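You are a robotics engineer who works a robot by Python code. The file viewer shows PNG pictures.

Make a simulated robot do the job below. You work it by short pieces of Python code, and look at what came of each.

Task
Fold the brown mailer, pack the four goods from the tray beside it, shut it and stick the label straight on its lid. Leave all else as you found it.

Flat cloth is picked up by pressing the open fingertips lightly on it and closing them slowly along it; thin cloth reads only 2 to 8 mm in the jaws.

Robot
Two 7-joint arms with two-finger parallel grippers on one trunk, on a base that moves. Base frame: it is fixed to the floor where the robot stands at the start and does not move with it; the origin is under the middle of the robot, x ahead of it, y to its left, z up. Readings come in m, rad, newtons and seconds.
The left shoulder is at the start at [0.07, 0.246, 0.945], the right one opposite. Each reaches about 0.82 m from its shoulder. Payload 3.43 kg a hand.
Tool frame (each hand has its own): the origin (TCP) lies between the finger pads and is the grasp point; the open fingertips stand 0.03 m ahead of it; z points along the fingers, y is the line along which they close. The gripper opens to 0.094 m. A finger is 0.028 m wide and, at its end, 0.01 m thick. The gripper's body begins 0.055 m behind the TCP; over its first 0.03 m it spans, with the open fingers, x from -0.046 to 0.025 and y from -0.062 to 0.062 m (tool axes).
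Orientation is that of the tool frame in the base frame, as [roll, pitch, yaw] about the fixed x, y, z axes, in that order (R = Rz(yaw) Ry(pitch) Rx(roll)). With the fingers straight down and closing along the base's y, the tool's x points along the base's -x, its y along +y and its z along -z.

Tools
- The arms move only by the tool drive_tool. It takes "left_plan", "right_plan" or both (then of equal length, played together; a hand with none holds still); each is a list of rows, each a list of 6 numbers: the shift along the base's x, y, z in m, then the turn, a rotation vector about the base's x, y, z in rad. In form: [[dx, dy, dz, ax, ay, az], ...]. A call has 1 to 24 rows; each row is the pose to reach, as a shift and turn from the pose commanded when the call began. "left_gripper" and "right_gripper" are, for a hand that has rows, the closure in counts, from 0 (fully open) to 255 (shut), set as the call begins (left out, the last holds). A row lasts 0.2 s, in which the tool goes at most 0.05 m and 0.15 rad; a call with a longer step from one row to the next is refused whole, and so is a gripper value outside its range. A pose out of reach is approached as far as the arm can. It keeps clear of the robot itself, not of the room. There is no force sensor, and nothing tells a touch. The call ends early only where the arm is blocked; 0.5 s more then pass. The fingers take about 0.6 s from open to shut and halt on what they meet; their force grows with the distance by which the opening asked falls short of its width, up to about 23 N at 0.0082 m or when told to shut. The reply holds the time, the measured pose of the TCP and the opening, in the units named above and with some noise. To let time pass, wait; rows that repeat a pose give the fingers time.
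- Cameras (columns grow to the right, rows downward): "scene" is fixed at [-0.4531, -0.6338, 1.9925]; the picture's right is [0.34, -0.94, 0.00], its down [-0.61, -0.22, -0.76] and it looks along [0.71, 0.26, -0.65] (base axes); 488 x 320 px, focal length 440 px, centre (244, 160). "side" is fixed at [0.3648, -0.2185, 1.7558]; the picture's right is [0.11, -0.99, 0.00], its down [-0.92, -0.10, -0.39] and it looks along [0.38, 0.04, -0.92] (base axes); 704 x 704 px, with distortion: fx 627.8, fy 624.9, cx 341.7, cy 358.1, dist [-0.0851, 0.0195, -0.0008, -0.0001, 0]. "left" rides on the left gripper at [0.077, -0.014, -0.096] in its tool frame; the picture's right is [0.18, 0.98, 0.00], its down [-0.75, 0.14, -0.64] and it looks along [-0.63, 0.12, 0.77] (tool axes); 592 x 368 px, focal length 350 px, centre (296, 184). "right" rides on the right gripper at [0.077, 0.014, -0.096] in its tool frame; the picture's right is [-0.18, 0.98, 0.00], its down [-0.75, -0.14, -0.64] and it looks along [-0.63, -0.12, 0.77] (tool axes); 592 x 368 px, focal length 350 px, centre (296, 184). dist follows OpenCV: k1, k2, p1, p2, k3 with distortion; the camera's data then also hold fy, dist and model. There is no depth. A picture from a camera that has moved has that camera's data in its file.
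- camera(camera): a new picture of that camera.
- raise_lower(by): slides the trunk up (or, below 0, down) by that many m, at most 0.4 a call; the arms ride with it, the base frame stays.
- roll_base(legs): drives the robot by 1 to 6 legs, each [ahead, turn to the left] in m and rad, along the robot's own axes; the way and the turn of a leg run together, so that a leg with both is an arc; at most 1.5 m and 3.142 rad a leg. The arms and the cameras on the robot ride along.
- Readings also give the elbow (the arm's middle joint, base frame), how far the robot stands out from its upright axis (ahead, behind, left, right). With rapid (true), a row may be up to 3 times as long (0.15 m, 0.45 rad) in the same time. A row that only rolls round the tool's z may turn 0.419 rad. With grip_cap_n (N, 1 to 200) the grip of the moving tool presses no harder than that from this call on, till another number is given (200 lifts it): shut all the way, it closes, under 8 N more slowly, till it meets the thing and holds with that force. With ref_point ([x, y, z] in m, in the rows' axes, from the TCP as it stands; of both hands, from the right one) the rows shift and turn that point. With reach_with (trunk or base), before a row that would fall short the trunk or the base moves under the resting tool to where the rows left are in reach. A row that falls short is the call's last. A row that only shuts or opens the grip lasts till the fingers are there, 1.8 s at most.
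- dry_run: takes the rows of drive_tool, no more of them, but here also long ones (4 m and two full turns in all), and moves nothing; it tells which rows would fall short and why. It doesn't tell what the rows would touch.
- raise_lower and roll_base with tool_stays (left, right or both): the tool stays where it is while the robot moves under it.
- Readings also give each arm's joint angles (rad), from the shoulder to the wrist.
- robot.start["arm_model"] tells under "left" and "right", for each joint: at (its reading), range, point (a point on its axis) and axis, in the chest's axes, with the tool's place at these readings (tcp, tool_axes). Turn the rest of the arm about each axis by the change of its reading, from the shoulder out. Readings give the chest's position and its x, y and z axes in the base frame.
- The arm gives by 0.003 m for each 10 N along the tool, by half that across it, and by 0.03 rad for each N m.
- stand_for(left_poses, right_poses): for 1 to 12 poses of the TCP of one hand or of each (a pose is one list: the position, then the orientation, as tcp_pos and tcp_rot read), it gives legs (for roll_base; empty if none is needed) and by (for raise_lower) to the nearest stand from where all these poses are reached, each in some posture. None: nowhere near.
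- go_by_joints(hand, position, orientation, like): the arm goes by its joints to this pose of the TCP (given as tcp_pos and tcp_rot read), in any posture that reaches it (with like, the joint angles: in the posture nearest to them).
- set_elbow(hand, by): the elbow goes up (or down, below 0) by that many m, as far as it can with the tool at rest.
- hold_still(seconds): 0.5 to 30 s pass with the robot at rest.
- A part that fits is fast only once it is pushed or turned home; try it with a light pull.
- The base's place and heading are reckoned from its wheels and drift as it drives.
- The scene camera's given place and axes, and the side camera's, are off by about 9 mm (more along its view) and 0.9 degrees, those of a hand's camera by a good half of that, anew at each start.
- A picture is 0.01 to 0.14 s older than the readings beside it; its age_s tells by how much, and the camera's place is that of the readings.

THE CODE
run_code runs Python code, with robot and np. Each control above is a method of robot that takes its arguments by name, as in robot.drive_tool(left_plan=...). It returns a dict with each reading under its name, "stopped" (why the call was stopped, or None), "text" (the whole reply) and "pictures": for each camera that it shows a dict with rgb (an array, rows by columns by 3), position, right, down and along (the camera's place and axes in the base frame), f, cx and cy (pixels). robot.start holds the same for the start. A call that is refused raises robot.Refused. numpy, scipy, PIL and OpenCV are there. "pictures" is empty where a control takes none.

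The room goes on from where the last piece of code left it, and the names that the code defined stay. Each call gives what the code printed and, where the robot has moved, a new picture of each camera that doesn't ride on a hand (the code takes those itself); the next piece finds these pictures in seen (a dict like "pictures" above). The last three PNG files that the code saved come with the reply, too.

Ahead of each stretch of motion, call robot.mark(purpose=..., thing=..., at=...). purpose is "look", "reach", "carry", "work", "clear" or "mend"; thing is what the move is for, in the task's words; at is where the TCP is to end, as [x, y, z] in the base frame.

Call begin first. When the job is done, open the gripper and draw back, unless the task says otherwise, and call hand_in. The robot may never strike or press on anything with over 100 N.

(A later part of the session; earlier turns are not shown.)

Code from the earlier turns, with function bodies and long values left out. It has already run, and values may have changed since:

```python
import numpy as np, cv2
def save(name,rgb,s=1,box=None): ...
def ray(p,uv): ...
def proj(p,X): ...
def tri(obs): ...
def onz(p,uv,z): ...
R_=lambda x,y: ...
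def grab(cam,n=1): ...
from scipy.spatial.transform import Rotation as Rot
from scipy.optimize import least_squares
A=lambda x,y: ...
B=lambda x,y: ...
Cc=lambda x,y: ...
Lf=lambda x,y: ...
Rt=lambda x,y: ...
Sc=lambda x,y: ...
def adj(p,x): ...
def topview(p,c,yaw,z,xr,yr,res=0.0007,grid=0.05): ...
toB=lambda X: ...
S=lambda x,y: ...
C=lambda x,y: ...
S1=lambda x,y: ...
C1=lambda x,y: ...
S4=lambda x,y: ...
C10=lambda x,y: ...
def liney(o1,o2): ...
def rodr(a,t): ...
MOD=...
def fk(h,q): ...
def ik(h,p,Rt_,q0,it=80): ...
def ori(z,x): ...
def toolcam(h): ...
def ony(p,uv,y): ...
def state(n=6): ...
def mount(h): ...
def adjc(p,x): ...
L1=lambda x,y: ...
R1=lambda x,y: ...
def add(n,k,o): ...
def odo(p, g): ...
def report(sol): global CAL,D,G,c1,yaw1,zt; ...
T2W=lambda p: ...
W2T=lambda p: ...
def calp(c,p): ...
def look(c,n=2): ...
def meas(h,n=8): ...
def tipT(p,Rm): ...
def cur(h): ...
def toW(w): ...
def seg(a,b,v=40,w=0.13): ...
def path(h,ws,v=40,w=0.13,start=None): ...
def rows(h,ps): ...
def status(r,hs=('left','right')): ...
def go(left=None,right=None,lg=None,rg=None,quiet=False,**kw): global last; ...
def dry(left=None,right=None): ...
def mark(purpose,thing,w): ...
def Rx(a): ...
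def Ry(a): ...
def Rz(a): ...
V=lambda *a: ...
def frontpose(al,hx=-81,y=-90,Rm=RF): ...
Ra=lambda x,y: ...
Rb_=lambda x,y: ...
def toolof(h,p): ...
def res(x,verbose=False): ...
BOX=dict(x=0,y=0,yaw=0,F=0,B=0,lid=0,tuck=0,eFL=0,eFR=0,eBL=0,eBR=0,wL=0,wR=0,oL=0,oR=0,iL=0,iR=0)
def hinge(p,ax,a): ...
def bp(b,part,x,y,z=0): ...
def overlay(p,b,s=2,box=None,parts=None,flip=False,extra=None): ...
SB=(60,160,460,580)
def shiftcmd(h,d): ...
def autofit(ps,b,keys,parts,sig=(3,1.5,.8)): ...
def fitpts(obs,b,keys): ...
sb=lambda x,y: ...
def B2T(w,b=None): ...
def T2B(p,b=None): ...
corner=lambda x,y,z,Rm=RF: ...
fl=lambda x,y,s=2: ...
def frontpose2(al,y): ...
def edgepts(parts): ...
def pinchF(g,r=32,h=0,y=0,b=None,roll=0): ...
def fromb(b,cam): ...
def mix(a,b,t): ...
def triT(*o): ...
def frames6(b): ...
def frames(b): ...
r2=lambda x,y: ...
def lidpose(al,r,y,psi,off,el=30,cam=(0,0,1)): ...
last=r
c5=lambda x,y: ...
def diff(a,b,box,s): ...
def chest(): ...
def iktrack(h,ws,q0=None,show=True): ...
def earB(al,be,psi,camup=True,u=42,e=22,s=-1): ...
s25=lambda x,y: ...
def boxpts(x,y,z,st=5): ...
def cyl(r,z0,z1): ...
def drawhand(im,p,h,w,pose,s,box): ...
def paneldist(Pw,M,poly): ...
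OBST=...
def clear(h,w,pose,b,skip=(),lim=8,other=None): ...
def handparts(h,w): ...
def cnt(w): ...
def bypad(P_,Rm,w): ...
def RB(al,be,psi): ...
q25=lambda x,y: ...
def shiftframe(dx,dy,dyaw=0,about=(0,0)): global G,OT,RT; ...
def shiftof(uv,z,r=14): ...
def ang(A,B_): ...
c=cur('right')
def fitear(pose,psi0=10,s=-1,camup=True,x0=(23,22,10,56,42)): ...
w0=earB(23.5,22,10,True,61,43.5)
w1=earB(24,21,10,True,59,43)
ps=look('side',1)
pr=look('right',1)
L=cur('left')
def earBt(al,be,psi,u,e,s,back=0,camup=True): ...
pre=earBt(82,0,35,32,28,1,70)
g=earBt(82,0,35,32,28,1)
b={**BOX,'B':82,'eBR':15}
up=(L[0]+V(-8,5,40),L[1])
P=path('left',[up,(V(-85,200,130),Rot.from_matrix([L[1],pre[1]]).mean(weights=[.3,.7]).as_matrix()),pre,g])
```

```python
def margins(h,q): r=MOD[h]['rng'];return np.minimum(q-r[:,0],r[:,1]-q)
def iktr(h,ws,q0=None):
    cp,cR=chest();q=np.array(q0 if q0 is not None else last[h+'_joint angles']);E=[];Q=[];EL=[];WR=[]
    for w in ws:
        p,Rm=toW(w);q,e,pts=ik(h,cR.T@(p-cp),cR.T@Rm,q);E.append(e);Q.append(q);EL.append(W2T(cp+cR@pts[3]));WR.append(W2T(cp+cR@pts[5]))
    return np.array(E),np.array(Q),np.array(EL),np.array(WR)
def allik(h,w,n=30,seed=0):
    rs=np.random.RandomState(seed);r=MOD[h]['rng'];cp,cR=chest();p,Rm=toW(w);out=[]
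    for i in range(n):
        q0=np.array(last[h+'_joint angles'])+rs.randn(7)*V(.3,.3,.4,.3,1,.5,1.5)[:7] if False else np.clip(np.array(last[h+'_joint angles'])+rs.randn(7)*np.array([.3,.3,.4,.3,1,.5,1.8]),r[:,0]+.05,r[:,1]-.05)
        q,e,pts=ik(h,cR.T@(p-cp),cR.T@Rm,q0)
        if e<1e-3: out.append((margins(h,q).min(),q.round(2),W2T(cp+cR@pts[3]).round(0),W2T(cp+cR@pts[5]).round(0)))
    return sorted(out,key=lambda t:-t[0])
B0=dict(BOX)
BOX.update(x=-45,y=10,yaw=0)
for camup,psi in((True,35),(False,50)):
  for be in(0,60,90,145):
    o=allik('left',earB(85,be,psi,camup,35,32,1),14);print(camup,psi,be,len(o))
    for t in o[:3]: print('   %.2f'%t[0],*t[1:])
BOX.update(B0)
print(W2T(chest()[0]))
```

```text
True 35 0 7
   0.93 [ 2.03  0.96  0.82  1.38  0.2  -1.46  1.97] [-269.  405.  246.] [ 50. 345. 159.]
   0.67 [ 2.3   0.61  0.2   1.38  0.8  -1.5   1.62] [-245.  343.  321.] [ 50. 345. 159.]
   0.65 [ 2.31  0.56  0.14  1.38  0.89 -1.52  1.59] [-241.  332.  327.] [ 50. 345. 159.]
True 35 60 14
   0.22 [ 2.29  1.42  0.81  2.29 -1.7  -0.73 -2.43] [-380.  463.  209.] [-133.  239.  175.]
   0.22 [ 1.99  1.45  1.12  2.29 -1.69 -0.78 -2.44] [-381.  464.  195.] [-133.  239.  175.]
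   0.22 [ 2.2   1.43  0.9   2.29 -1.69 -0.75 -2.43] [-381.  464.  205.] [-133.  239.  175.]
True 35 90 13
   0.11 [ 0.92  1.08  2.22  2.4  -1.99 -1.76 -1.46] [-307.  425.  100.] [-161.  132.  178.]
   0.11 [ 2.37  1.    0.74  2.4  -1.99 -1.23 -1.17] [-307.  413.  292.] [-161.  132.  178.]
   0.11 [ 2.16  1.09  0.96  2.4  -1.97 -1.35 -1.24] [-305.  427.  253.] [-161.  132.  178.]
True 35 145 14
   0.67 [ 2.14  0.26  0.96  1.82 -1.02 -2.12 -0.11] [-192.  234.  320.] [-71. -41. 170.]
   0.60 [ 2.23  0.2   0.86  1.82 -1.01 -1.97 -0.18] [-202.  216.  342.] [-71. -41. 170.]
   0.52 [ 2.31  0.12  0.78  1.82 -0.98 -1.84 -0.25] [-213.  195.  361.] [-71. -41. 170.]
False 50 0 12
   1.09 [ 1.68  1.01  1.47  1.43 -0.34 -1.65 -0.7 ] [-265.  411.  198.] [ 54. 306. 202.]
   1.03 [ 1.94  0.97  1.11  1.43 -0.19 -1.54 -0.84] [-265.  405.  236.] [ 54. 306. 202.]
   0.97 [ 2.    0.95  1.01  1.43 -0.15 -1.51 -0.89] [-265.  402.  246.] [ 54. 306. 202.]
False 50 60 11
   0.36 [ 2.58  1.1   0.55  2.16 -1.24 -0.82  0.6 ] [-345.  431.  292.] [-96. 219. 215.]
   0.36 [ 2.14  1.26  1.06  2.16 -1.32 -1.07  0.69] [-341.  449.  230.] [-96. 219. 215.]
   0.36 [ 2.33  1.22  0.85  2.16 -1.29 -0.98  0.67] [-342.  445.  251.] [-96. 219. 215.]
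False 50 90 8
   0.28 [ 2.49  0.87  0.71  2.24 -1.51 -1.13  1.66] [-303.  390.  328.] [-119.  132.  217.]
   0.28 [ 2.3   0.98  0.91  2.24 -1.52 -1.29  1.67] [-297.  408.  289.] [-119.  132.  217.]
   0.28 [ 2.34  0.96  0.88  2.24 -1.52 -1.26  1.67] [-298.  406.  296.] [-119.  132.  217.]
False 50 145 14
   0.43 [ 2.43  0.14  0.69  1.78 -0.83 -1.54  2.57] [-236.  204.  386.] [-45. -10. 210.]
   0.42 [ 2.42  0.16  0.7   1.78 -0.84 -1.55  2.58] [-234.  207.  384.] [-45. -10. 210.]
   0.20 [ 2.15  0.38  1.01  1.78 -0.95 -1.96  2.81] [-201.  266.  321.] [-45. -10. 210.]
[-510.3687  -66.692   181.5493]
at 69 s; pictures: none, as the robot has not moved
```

```python
B0=dict(BOX)
BOX.update(x=-45,y=5,yaw=0)
OBST['bin']=((-150,385),(336,555),(-3,55))
ws=[earB(al,15,10,True,59,43) for al in (25,40,55,70,82)]+[earB(82,15,35,True,32,28)]+[earB(82,be,35,True,32,28) for be in range(30,146,15)]+[earB(82,145,35,True,32,28)]
E,Q,EL,WR=iktr('right',ws)
for e,q,el,wr in zip(E,Q,EL,WR): print('%.3f'%e,q.round(2),el.round(0),wr.round(0))
print('left')
L=cur('left')
pre=earBt(82,0,50,37,45,1,60,False);g=earBt(82,0,50,37,45,1,0,False)
P=path('left',[(L[0]+V(-8,5,40),L[1]),pre,g]);n=len(P)
ws=P+[earB(82,be,50,False,37,45,1) for be in list(range(15,146,15))+[145]]
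E,Q,EL,WR=iktr('left',ws)
for e,q,el,wr in zip(E,Q,EL,WR): print('%.3f'%e,q.round(2),el.round(0),wr.round(0))
for al,be in((82,0),(82,30),(82,60),(82,90),(82,120),(82,145),(90,30),(90,45),(90,60)):
    print(al,be,clear('left',7,earB(al,be,50,False,37,45,1),{**BOX,'B':al,'eBL':be},skip=('eBL',),lim=15))
BOX.update(B0)
```

```text
0.000 [ 1.96  0.54  0.6   1.24  0.92 -1.38  2.66] [-191. -446.  257.] [  96. -368.  101.]
0.000 [ 2.05  0.63  0.59  1.41  0.85 -1.2   2.33] [-211. -468.  273.] [  67. -368.  113.]
0.000 [ 2.11  0.73  0.6   1.58  0.8  -1.03  2.  ] [-231. -492.  278.] [  37. -368.  117.]
0.000 [ 2.13  0.84  0.63  1.72  0.75 -0.88  1.66] [-251. -516.  271.] [   6. -368.  113.]
0.000 [ 2.11  0.94  0.68  1.81  0.73 -0.78  1.37] [-266. -534.  257.] [ -17. -368.  104.]
0.000 [ 2.35  0.6   0.47  1.76  0.51 -0.75  1.76] [-244. -464.  336.] [   5. -319.  163.]
0.000 [ 2.48  0.6   0.41  1.98  0.51 -0.37  1.76] [-266. -464.  360.] [ -45. -298.  170.]
0.000 [2.57 0.55 0.43 2.14 0.54 0.   1.78] [-278. -452.  380.] [ -88. -265.  176.]
0.000 [2.61 0.44 0.5  2.23 0.61 0.35 1.84] [-279. -421.  399.] [-121. -222.  181.]
0.000 [2.63 0.25 0.58 2.23 0.78 0.62 1.9 ] [-279. -369.  418.] [-141. -171.  183.]
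0.000 [2.65 0.06 0.67 2.15 1.04 0.82 1.91] [-281. -310.  426.] [-148. -118.  184.]
0.000 [ 2.63 -0.11  0.72  2.    1.29  1.02  1.86] [-279. -259.  419.] [-141.  -64.  183.]
0.000 [ 2.57 -0.27  0.73  1.79  1.48  1.24  1.78] [-273. -217.  400.] [-121.  -13.  181.]
0.000 [ 2.46 -0.38  0.7   1.54  1.56  1.52  1.68] [-257. -186.  370.] [-88.  30. 176.]
0.000 [ 2.29 -0.38  0.73  1.34  1.41  1.82  1.59] [-229. -185.  338.] [-60.  53. 172.]
left
0.000 [ 2.37  0.33  0.86  1.86 -0.51 -1.28 -0.36] [-233.  253.  370.] [-64.  -3. 232.]
0.000 [ 2.41  0.35  0.87  1.86 -0.46 -1.33 -0.35] [-242.  258.  378.] [-68.  -0. 252.]
0.000 [ 2.4   0.49  0.84  1.85 -0.45 -1.34 -0.44] [-248.  298.  364.] [-45.  51. 258.]
0.000 [ 2.37  0.62  0.83  1.81 -0.41 -1.37 -0.53] [-255.  331.  346.] [-24. 103. 262.]
0.000 [ 2.34  0.72  0.82  1.75 -0.35 -1.41 -0.62] [-263.  357.  328.] [ -3. 154. 263.]
0.000 [ 2.3   0.8   0.83  1.66 -0.27 -1.48 -0.69] [-269.  375.  312.] [ 17. 205. 262.]
0.000 [ 2.26  0.86  0.84  1.54 -0.17 -1.55 -0.76] [-271.  386.  297.] [ 36. 255. 259.]
0.000 [ 2.2   0.88  0.85  1.4  -0.05 -1.65 -0.82] [-269.  391.  284.] [ 54. 305. 255.]
0.000 [ 2.13  0.88  0.87  1.23  0.1  -1.77 -0.85] [-262.  390.  272.] [ 71. 352. 248.]
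0.000 [ 2.1   0.88  0.87  1.3   0.05 -1.66 -0.89] [-260.  391.  267.] [ 68. 333. 225.]
0.000 [ 2.07  0.88  0.87  1.35 -0.   -1.56 -0.92] [-257.  390.  262.] [ 65. 314. 202.]
0.000 [ 2.24  1.01  0.77  1.61 -0.22 -1.28 -0.72] [-295.  415.  271.] [ 17. 308. 209.]
0.000 [ 2.43  1.08  0.63  1.83 -0.46 -1.04 -0.43] [-326.  428.  280.] [-28. 289. 215.]
0.000 [ 2.63  1.06  0.46  2.01 -0.73 -0.85 -0.04] [-345.  427.  302.] [-66. 259. 221.]
0.000 [ 2.79  0.88  0.31  2.15 -0.96 -0.65  0.4 ] [-351.  398.  352.] [-95. 221. 225.]
0.000 [ 2.87  0.54  0.24  2.23 -1.09 -0.46  0.87] [-348.  324.  417.] [-114.  176.  227.]
0.000 [ 2.9   0.21  0.25  2.23 -1.06 -0.41  1.27] [-347.  233.  452.] [-120.  127.  228.]
0.000 [ 2.9  -0.01  0.32  2.17 -0.88 -0.52  1.54] [-344.  167.  456.] [-114.   79.  227.]
0.000 [ 2.85 -0.17  0.36  2.04 -0.65 -0.71  1.74] [-333.  121.  445.] [-95.  34. 225.]
0.000 [ 2.77 -0.3   0.36  1.87 -0.42 -0.94  1.92] [-316.   85.  426.] [-66.  -4. 221.]
0.000 [ 2.7  -0.38  0.33  1.73 -0.27 -1.11  2.04] [-301.   66.  409.] [-41. -25. 217.]
82 0 ['knob/wL 10']
82 30 []
82 60 []
82 90 []
82 120 []
82 145 ['f-/B 7', 'rail/lid 9']
90 30 []
90 45 []
90 60 []
at 69 s; pictures: none, as the robot has not moved
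```

```python
B0=dict(BOX)
def lerpb(a,b,t): return {k:a.get(k,0)+(b.get(k,a.get(k,0))-a.get(k,0))*t for k in set(a)|set(b)}
def withbox(b,f,*a,**k):
    global BOX
    old=BOX;BOX=b
    try: return f(*a,**k)
    finally: BOX=old
B1={**B0,'x':-45,'y':6,'yaw':0}
Rr=[cur('right')]
for t in(.12,.34,.58,.82,1):
    w=withbox(lerpb(B0,B1,t),earB,24+2*t,21-2*t,10,True,59,43);Rr.append((w[0]+V(0,0,1),w[1]))
for t in np.linspace(0,1,9)[1:]:
    Rr.append(withbox(B1,earB,26+56*t,19-5*t,10,True,59,43))
L=cur('left')
pre=withbox(B1,earBt,82,0,50,37,45,1,85,False)
mid=(V(-15,222,112),pre[1])
Ll=[(L[0]+V(-2,0,18),L[1]),(L[0]+V(-5,8,45),L[1])]
Ll+=path('left',[(mid[0],mid[1],21)],start=Ll[-1])
print(len(Rr),len(Ll),pre[0])
for i in range(len(Rr)):
    t=([0,.12,.34,.58,.82,1]+[1]*8)[i];al=24+2*t if i<6 else 26+56*(i-5)/8
    b={**lerpb(B0,B1,t),'B':al,'eBR':18}
    print(i,clear('left',60,Ll[min(i,len(Ll)-1)],b,lim=12,other=('right',6,Rr[i])),clear('right',6,Rr[i],b,skip=('eBR',),lim=10))
dry(left=Ll,right=Rr)
```

```text
14 15 [ 50.2115 228.1369  99.92  ]
0 ['f+/base 11', 'f-/base 11'] []
1 [] []
2 [] []
3 [] []
4 [] []
5 [] []
6 [] []
7 [] []
8 [] []
9 [] []
10 [] []
11 [] []
12 [] []
13 [] []
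every row is in reach
at 69 s; pictures: scene, side
```

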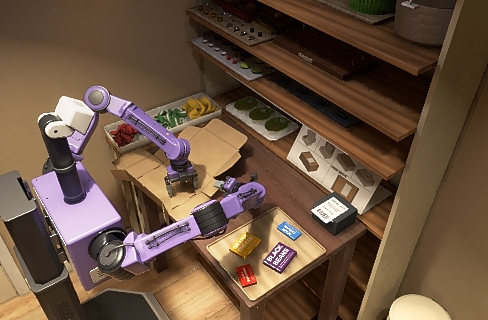

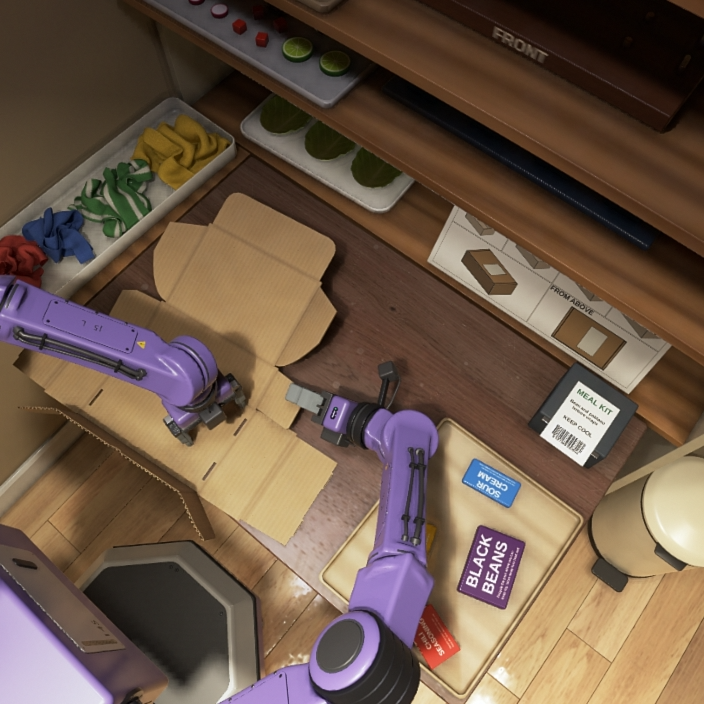

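```python
mark('work','mailer: raise back wall',Rr[-1])
go(left=Ll,right=Rr,lg=cnt(50))
BOX.update(B1);BOX.update(B=82,eBR=14)
ps=look('side',1); pr=look('right',1); pl=look('left',1)
save('a.png',overlay(ps,BOX,3,SB)); save('b.png',overlay(pl,BOX,2)); save('c.png',overlay(pr,BOX,2))
```

```text
left tip [-15.1 222.8 118. ] off [-0.1  0.8  6. ] rot off [ 0.1 -0.1  0.1] w 0.0505 q [2.412, 1.073, 0.744, 1.51, 0.061, -1.789, -0.738] elbow [-321.  423.  282.]
right tip [  32.2 -158.3   58.2] off [-1.7 -0.  -0.5] rot off [ 0.5  0.5 -0. ] w 0.0064 q [2.087, 0.939, 0.693, 1.803, 0.721, -0.805, 1.395] elbow [-261. -534.  252.]
t 72.9
at 73 s; pictures: scene, side, a.png, b.png, c.png
```

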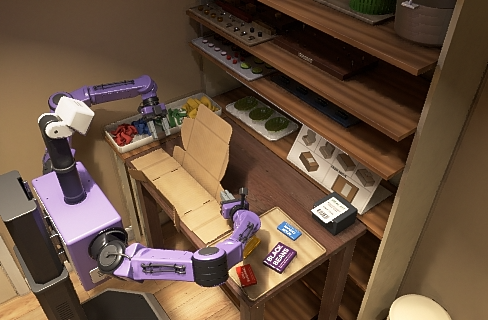

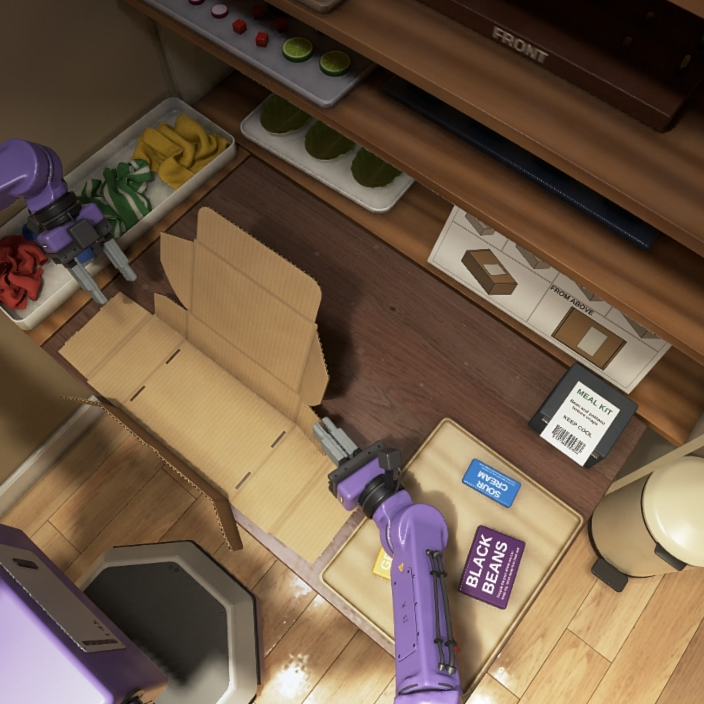

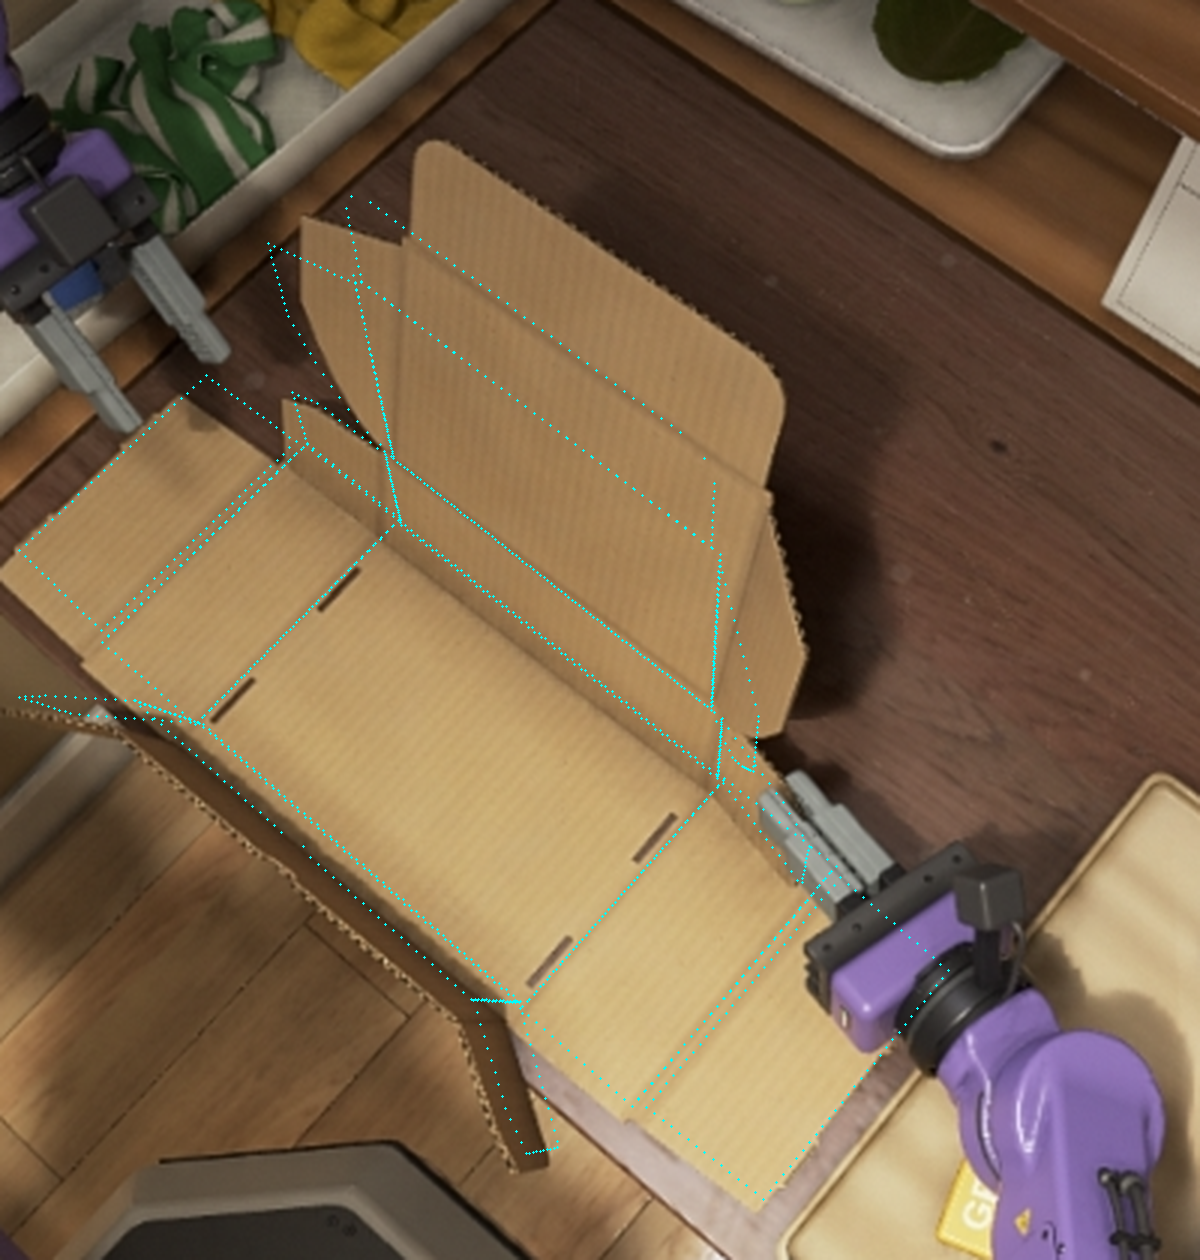

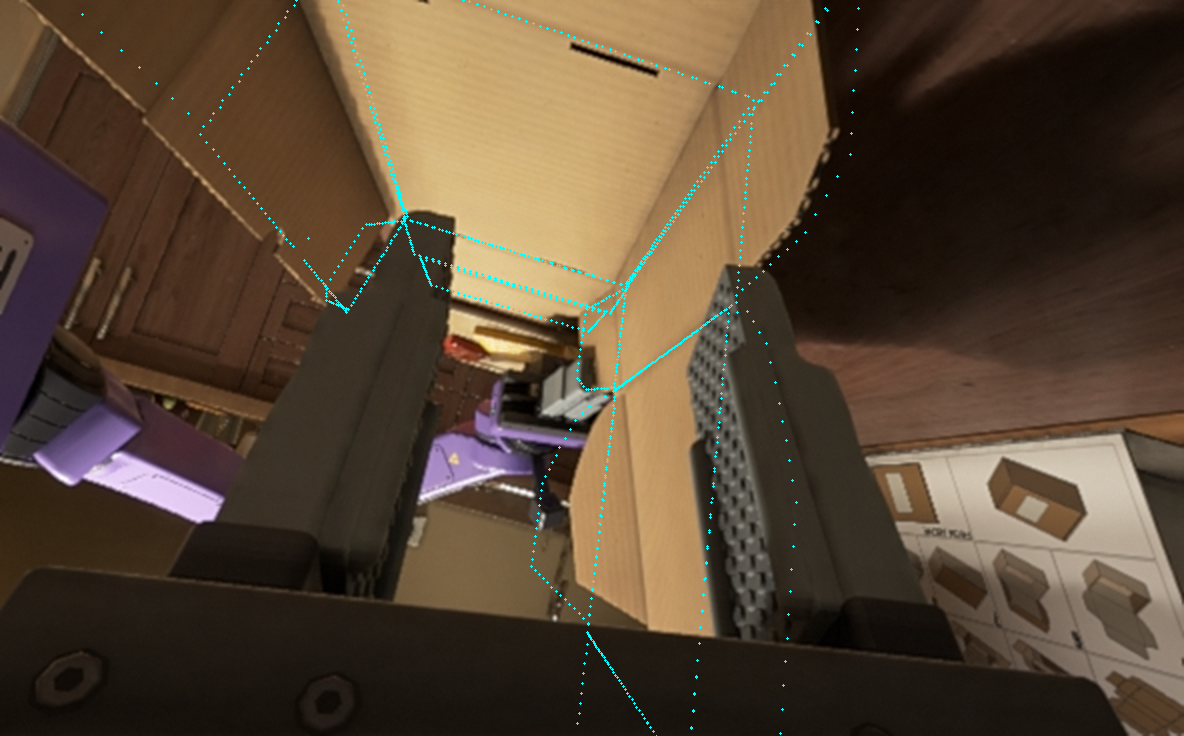

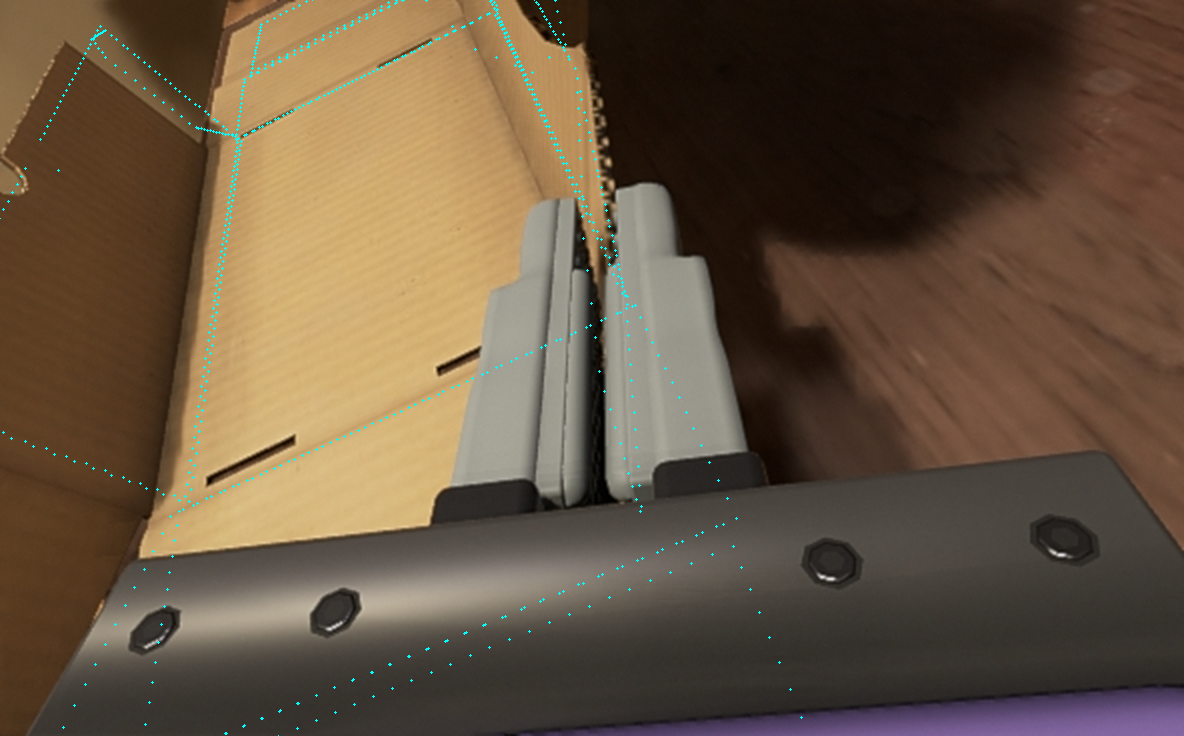

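```python
m=meas('left',8);t=tipT(m[0],m[1]);print(t[0]-cur('left')[0])
m=meas('right',8);t2=tipT(m[0],m[1]);print(t2[0]-cur('right')[0])
import inspect;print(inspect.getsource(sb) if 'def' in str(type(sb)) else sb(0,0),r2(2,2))
obs=[(ps,sb(319,610),'base',(27,119.7)),(ps,sb(357,571),'base',(60,119.7)),(ps,sb(213,719),'base',(-60,119.7)),(ps,sb(253,681),'base',(-27,119.7)),
(ps,sb(636,860),'base',(27,-119.7)),(ps,sb(674,816),'base',(60,-119.7)),(ps,sb(530,986),'base',(-60,-119.7)),(ps,sb(570,939),'base',(-27,-119.7)),
(pl,r2(571,46),'base',(27,119.7)),(pl,r2(657,73),'base',(60,119.7)),(pr,r2(208,480),'base',(-60,-119.7)),(pr,r2(294,440),'base',(-27,-119.7)),(pr,r2(438,371),'base',(27,-119.7))]
f=fitpts(obs,BOX,['x','y','yaw']);print(f);BOX.update(f)
obs=[(ps,sb(303,216),'wL',(288,183)),(ps,sb(404,243),'lid',(319,115.5)),(ps,sb(773,494),'lid',(319,-115.5)),(ps,sb(807,654),'wR',(288,-183)),(ps,sb(283,399),'eBL',(141.6,200.3)),(pl,r2(836,128),'eBL',(141.6,200.3)),(ps,sb(378,452),'B',(159.5,122.5)),(ps,sb(461,1018),'F',(-160,-122.5)),(pl,r2(145,120),'F',(-160,122.5)),(pr,r2(66,43),'F',(-160,122.5)),(ps,sb(512,1172),'eFR',(-142,-200.3))]
f=fitpts(obs,BOX,['B','lid','wL','wR','eBL','F','eFR']);print(f);BOX.update(f)
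save('a.png',overlay(ps,BOX,3,SB)); save('b.png',overlay(pl,BOX,2)); save('c.png',overlay(pr,BOX,2))
```

```text
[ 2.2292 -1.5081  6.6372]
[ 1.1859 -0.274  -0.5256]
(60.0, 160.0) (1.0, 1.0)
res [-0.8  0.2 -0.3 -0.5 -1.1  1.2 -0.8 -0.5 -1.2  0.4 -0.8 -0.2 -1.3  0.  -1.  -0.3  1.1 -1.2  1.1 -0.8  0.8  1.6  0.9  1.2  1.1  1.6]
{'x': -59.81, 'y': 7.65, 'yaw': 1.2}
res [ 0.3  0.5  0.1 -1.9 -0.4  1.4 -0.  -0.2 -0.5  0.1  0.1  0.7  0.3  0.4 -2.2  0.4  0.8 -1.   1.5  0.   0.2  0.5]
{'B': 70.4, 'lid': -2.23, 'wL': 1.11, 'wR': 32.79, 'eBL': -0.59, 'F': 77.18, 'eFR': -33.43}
at 73 s; pictures: a.png, b.png, c.png
```

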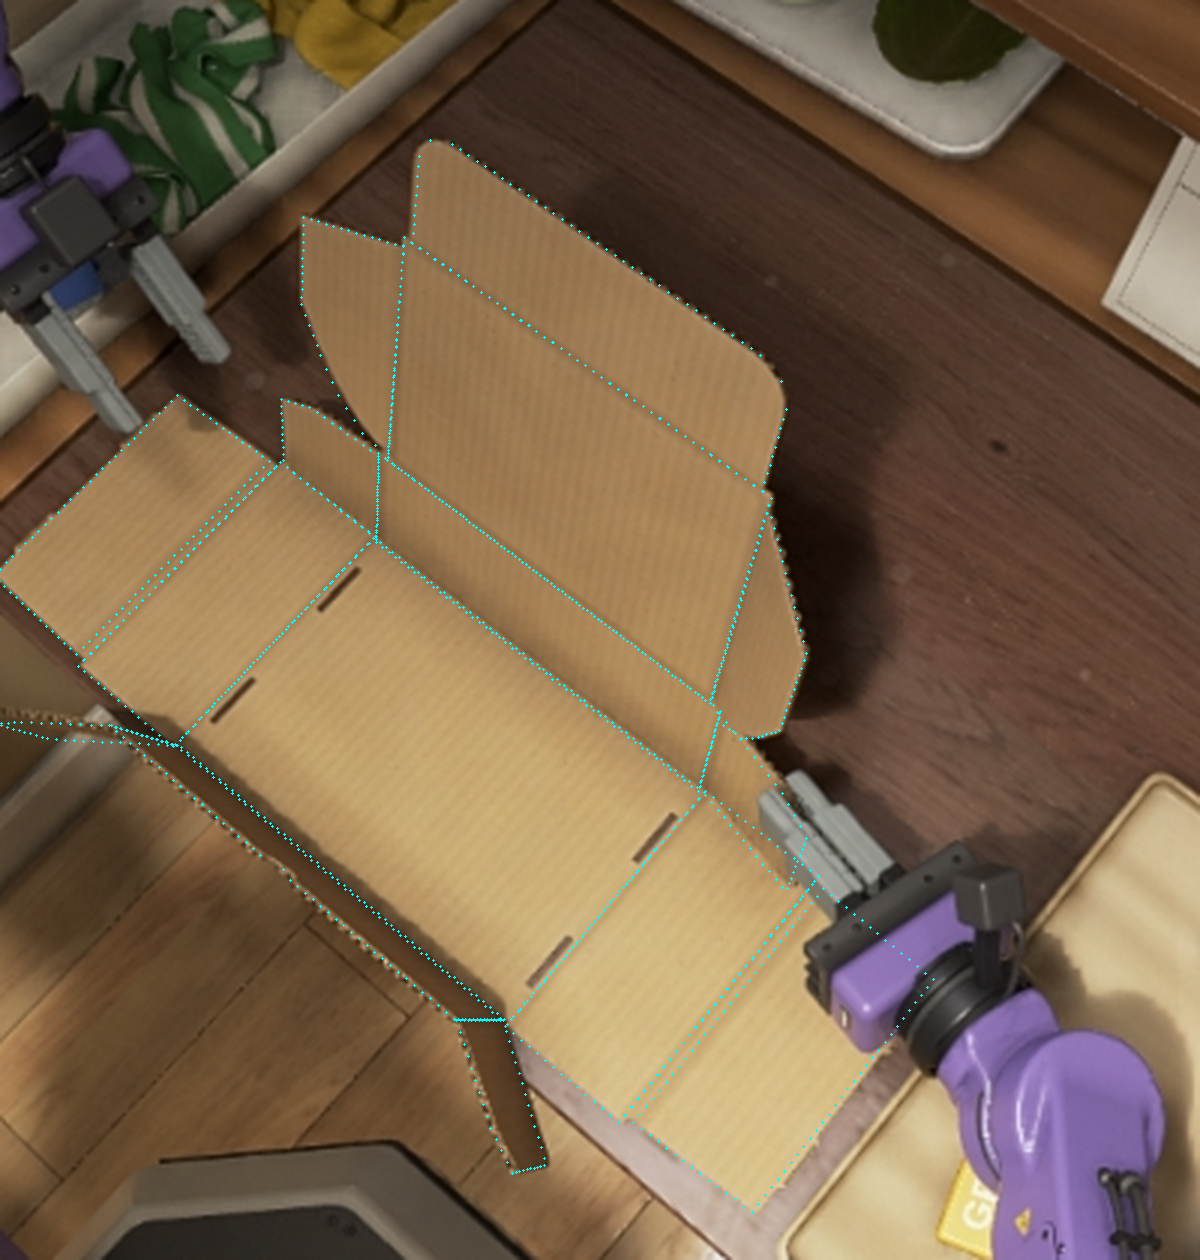

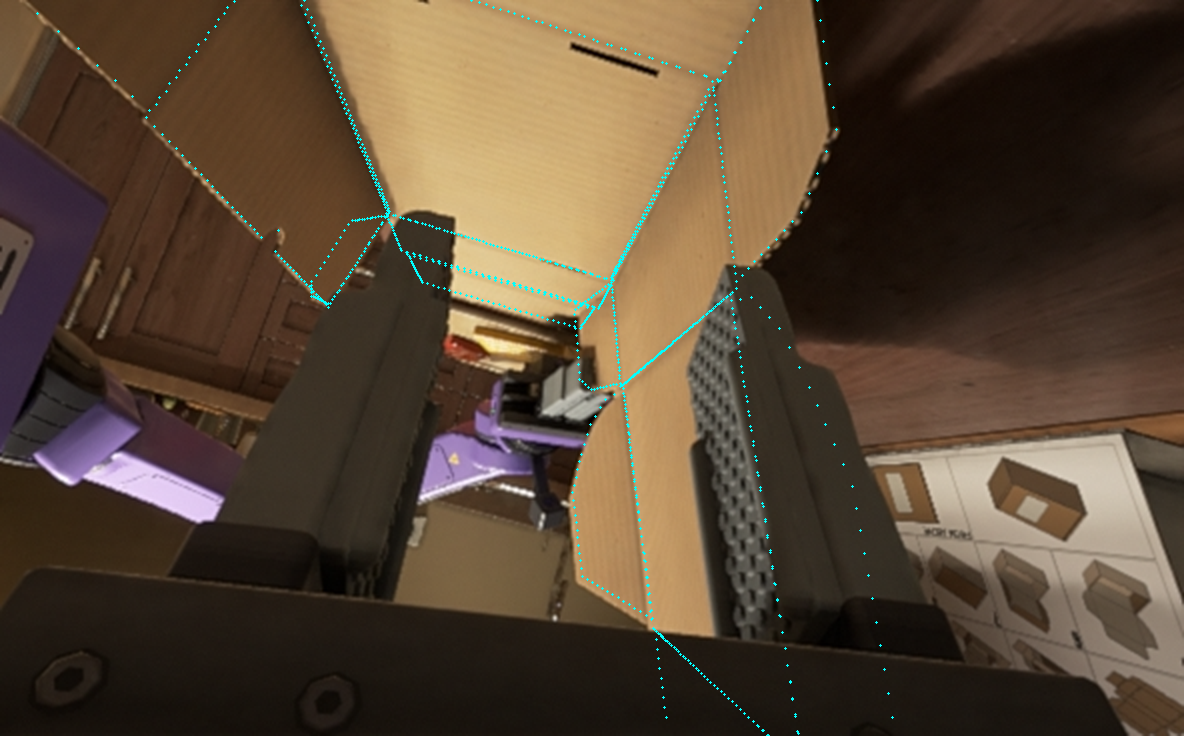

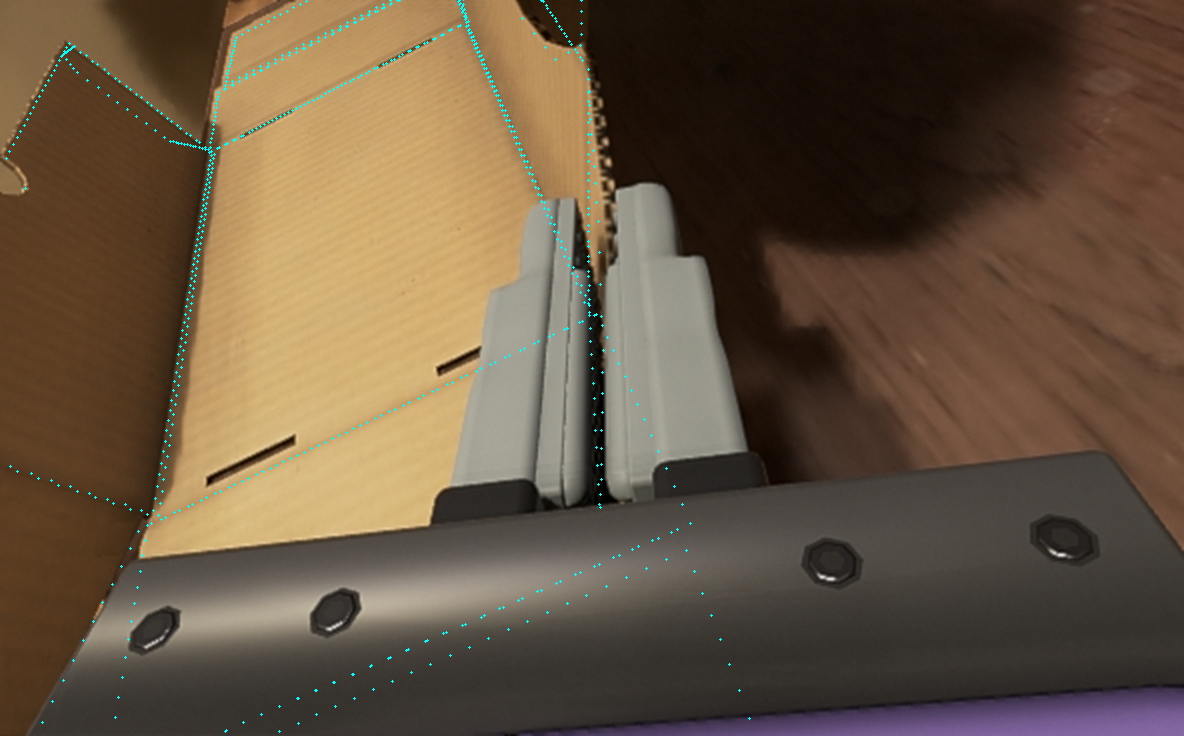

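```python
shiftcmd('left',(0.5,-0.3,6.3))
al=BOX['B']
pre=earBt(al,0,50,37,44,1,62,False);g=earBt(al,0,50,37,44,1,0,False)
Ll=path('left',[(pre[0],pre[1],25),(g[0],g[1],22)])
for w in Ll: print(w[0].round(0),clear('left',40,w,BOX,lim=10))
E,Q,EL,WR=iktr('left',Ll);print(E.max(),Q[-1].round(2),EL[-1].round(0))
# right overbend with present grip or re-pivoted
for psi,u,e in((10,59,43),(35,32,28)):
    ws=[earB(74,be,psi,True,u,e) for be in list(range(15,141,12))+[140,140]]
    E,Q,EL,WR=iktr('right',ws);print(psi,E.round(3));print(Q[-1].round(2),EL[-1].round(0),WR[-1].round(0))
    H=earB(70,35,50,False,37,44,1)
    for be in(30,60,90,120,140): print('  ',be,clear('right',7,earB(74,be,psi,True,u,e),{**BOX,'eBR':be},skip=('eBR',),lim=12,other=('left',7,H)))
```

```text
[  0. 220. 108.] []
[ 15. 219.  98.] []
[ 30. 218.  88.] []
[ 45. 216.  78.] []
[ 40. 203.  63.] []
[ 35. 189.  49.] []
[ 30. 176.  34.] ['knob/wL 9']
4.528556609867466e-05 [ 2.09  0.78  0.75  1.25  0.23 -1.75 -0.8 ] [-239.  371.  269.]
10 [0. 0. 0. 0. 0. 0. 0. 0. 0. 0. 0. 0. 0.]
[ 2.05 -0.29  1.01  1.42  0.36  2.54  1.14] [-190. -205.  292.] [-114.   83.  138.]
   30 []
   60 []
   90 []
   120 []
   140 []
35 [0. 0. 0. 0. 0. 0. 0. 0. 0. 0. 0. 0. 0.]
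[ 2.39 -0.38  0.72  1.4   1.6   1.69  1.47] [-242. -186.  355.] [-65.  45. 188.]
   30 []
   60 []
   90 []
   120 []
   140 ['f-/B 4']
at 73 s; pictures: none, as the robot has not moved
```

```python
mark('reach','mailer: left back ear',g)
Rc=cur('right')
go(left=Ll,right=[Rc],lg=cnt(36),quiet=True)
pl=look('left',1)
go(left=[g,g,g],right=[Rc],lg=255)
ps=look('side',1); pl2=look('left',1)
save('a.png',overlay(ps,BOX,3,SB)); save('b.png',overlay(pl,BOX,2)); save('c.png',overlay(pl2,BOX,2))
```

```text
left tip [ 27.7 176.5  34.6] off [-2.4  0.4  1. ] rot off [-0.1 -0.1 -0.1] w 0.0066 q [2.072, 0.792, 0.773, 1.246, 0.215, -1.758, -0.792] elbow [-241.  375.  267.]
right tip [  32.4 -158.2   58.7] off [-1.5 -0.  -0. ] rot off [0.4 0.2 0.1] w 0.0065 q [2.089, 0.937, 0.693, 1.801, 0.719, -0.805, 1.395] elbow [-264. -536.  253.]
t 76.1
at 76 s; pictures: scene, side, a.png, b.png, c.png
```

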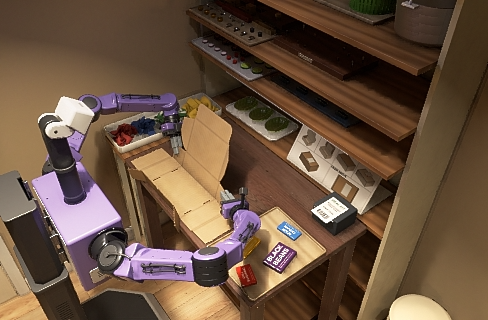

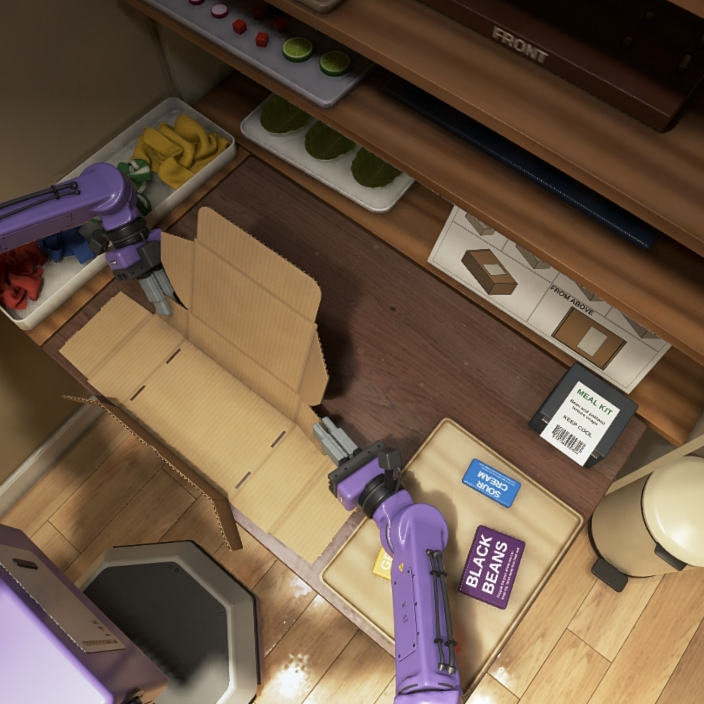

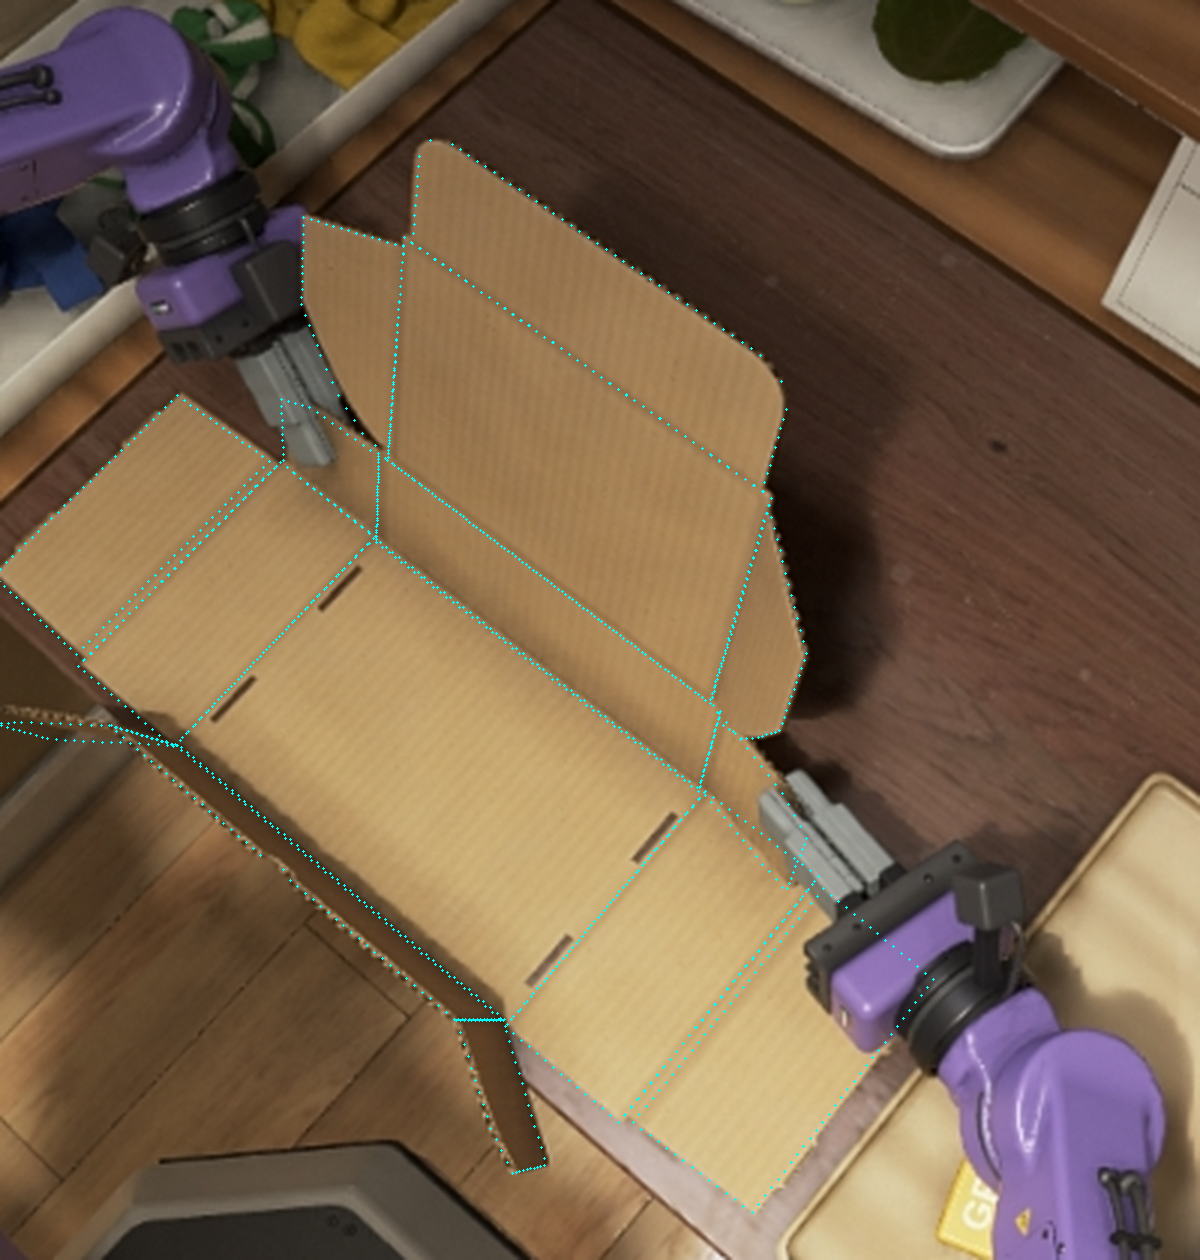

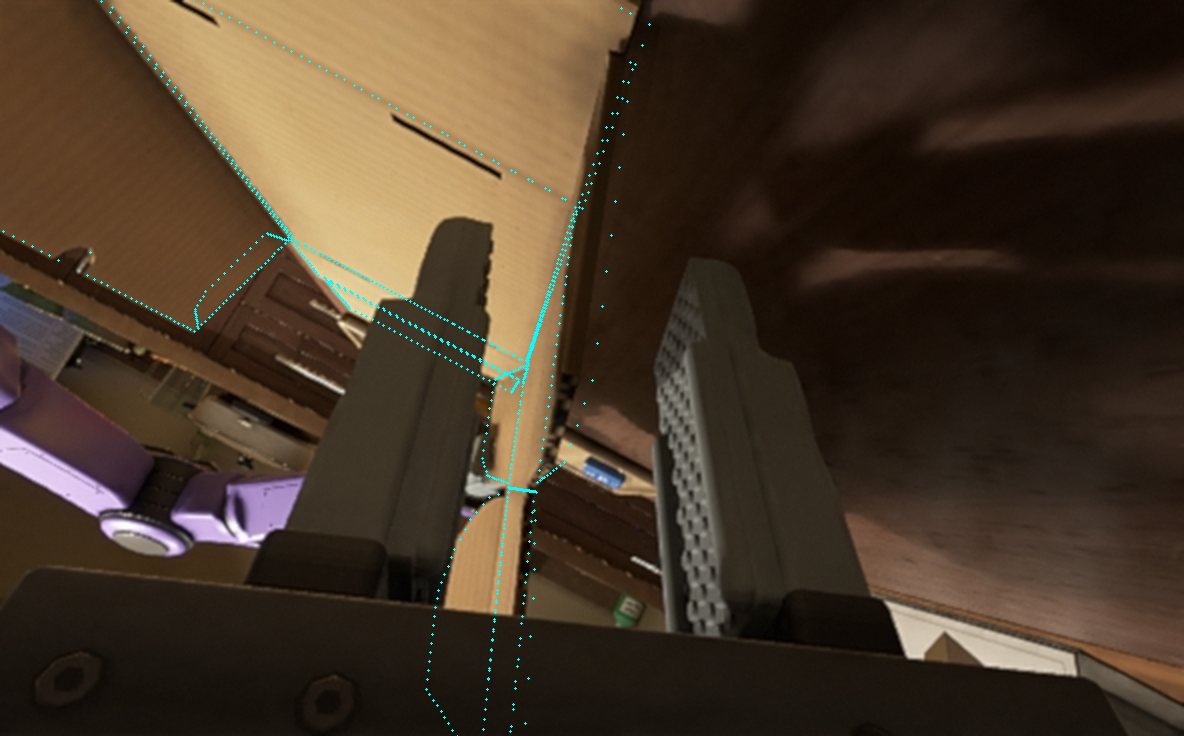

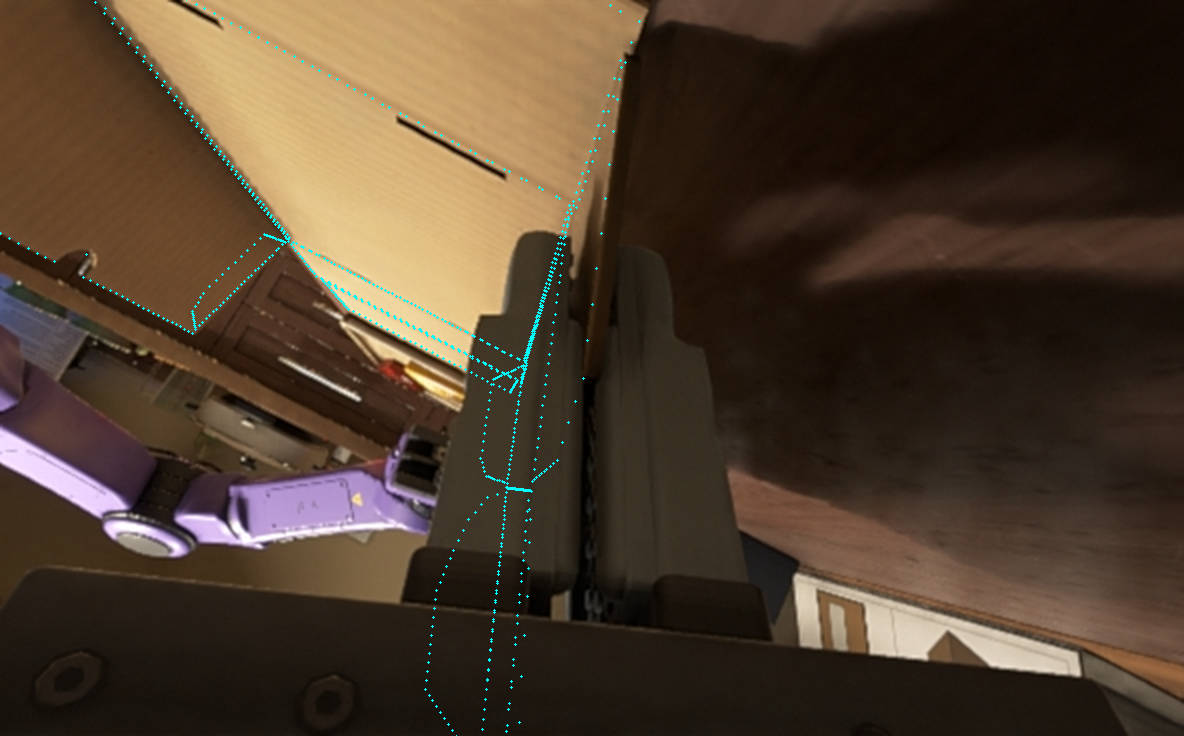

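```python
GL=dict(psi=50,camup=False,u=37,e=44,s=1)
Lc=cur('left')
g=earB(69,13,30,True,38,33)
c=cur('right')
Rr=[(c[0],earB(77,14,10,True,59,43)[1])]
Rr+=path('right',[g],v=12,start=Rr[-1])
for w in Rr: print(w[0].round(0),clear('right',28,w,BOX,lim=8))
mark('reach','mailer: right back ear',g)
go(left=[Lc],right=Rr,rg=cnt(28))
ps=look('side',1); pr=look('right',1); pl=look('left',1)
save('a.png',overlay(ps,BOX,3,SB)); save('b.png',overlay(pr,BOX,2)); save('c.png',overlay(pl,BOX,2))
```

```text
[  34. -158.   59.] []
[  33. -155.   53.] []
[  33. -152.   48.] []
[  32. -148.   42.] []
[  31. -145.   37.] []
left tip [ 28.1 176.7  34.4] off [-2.   0.7  0.8] rot off [0.1 0.4 0.1] w 0.0067 q [2.07, 0.789, 0.771, 1.241, 0.22, -1.765, -0.782] elbow [-239.  371.  267.]
right tip [  30.4 -146.3   37.8] off [-0.7 -1.2  0.9] rot off [ 0.4  0.  -0.1] w 0.0284 q [2.262, 0.593, 0.499, 1.632, 0.611, -1.021, 1.962] elbow [-231. -463.  318.]
t 77.8
at 78 s; pictures: scene, side, a.png, b.png, c.png
```

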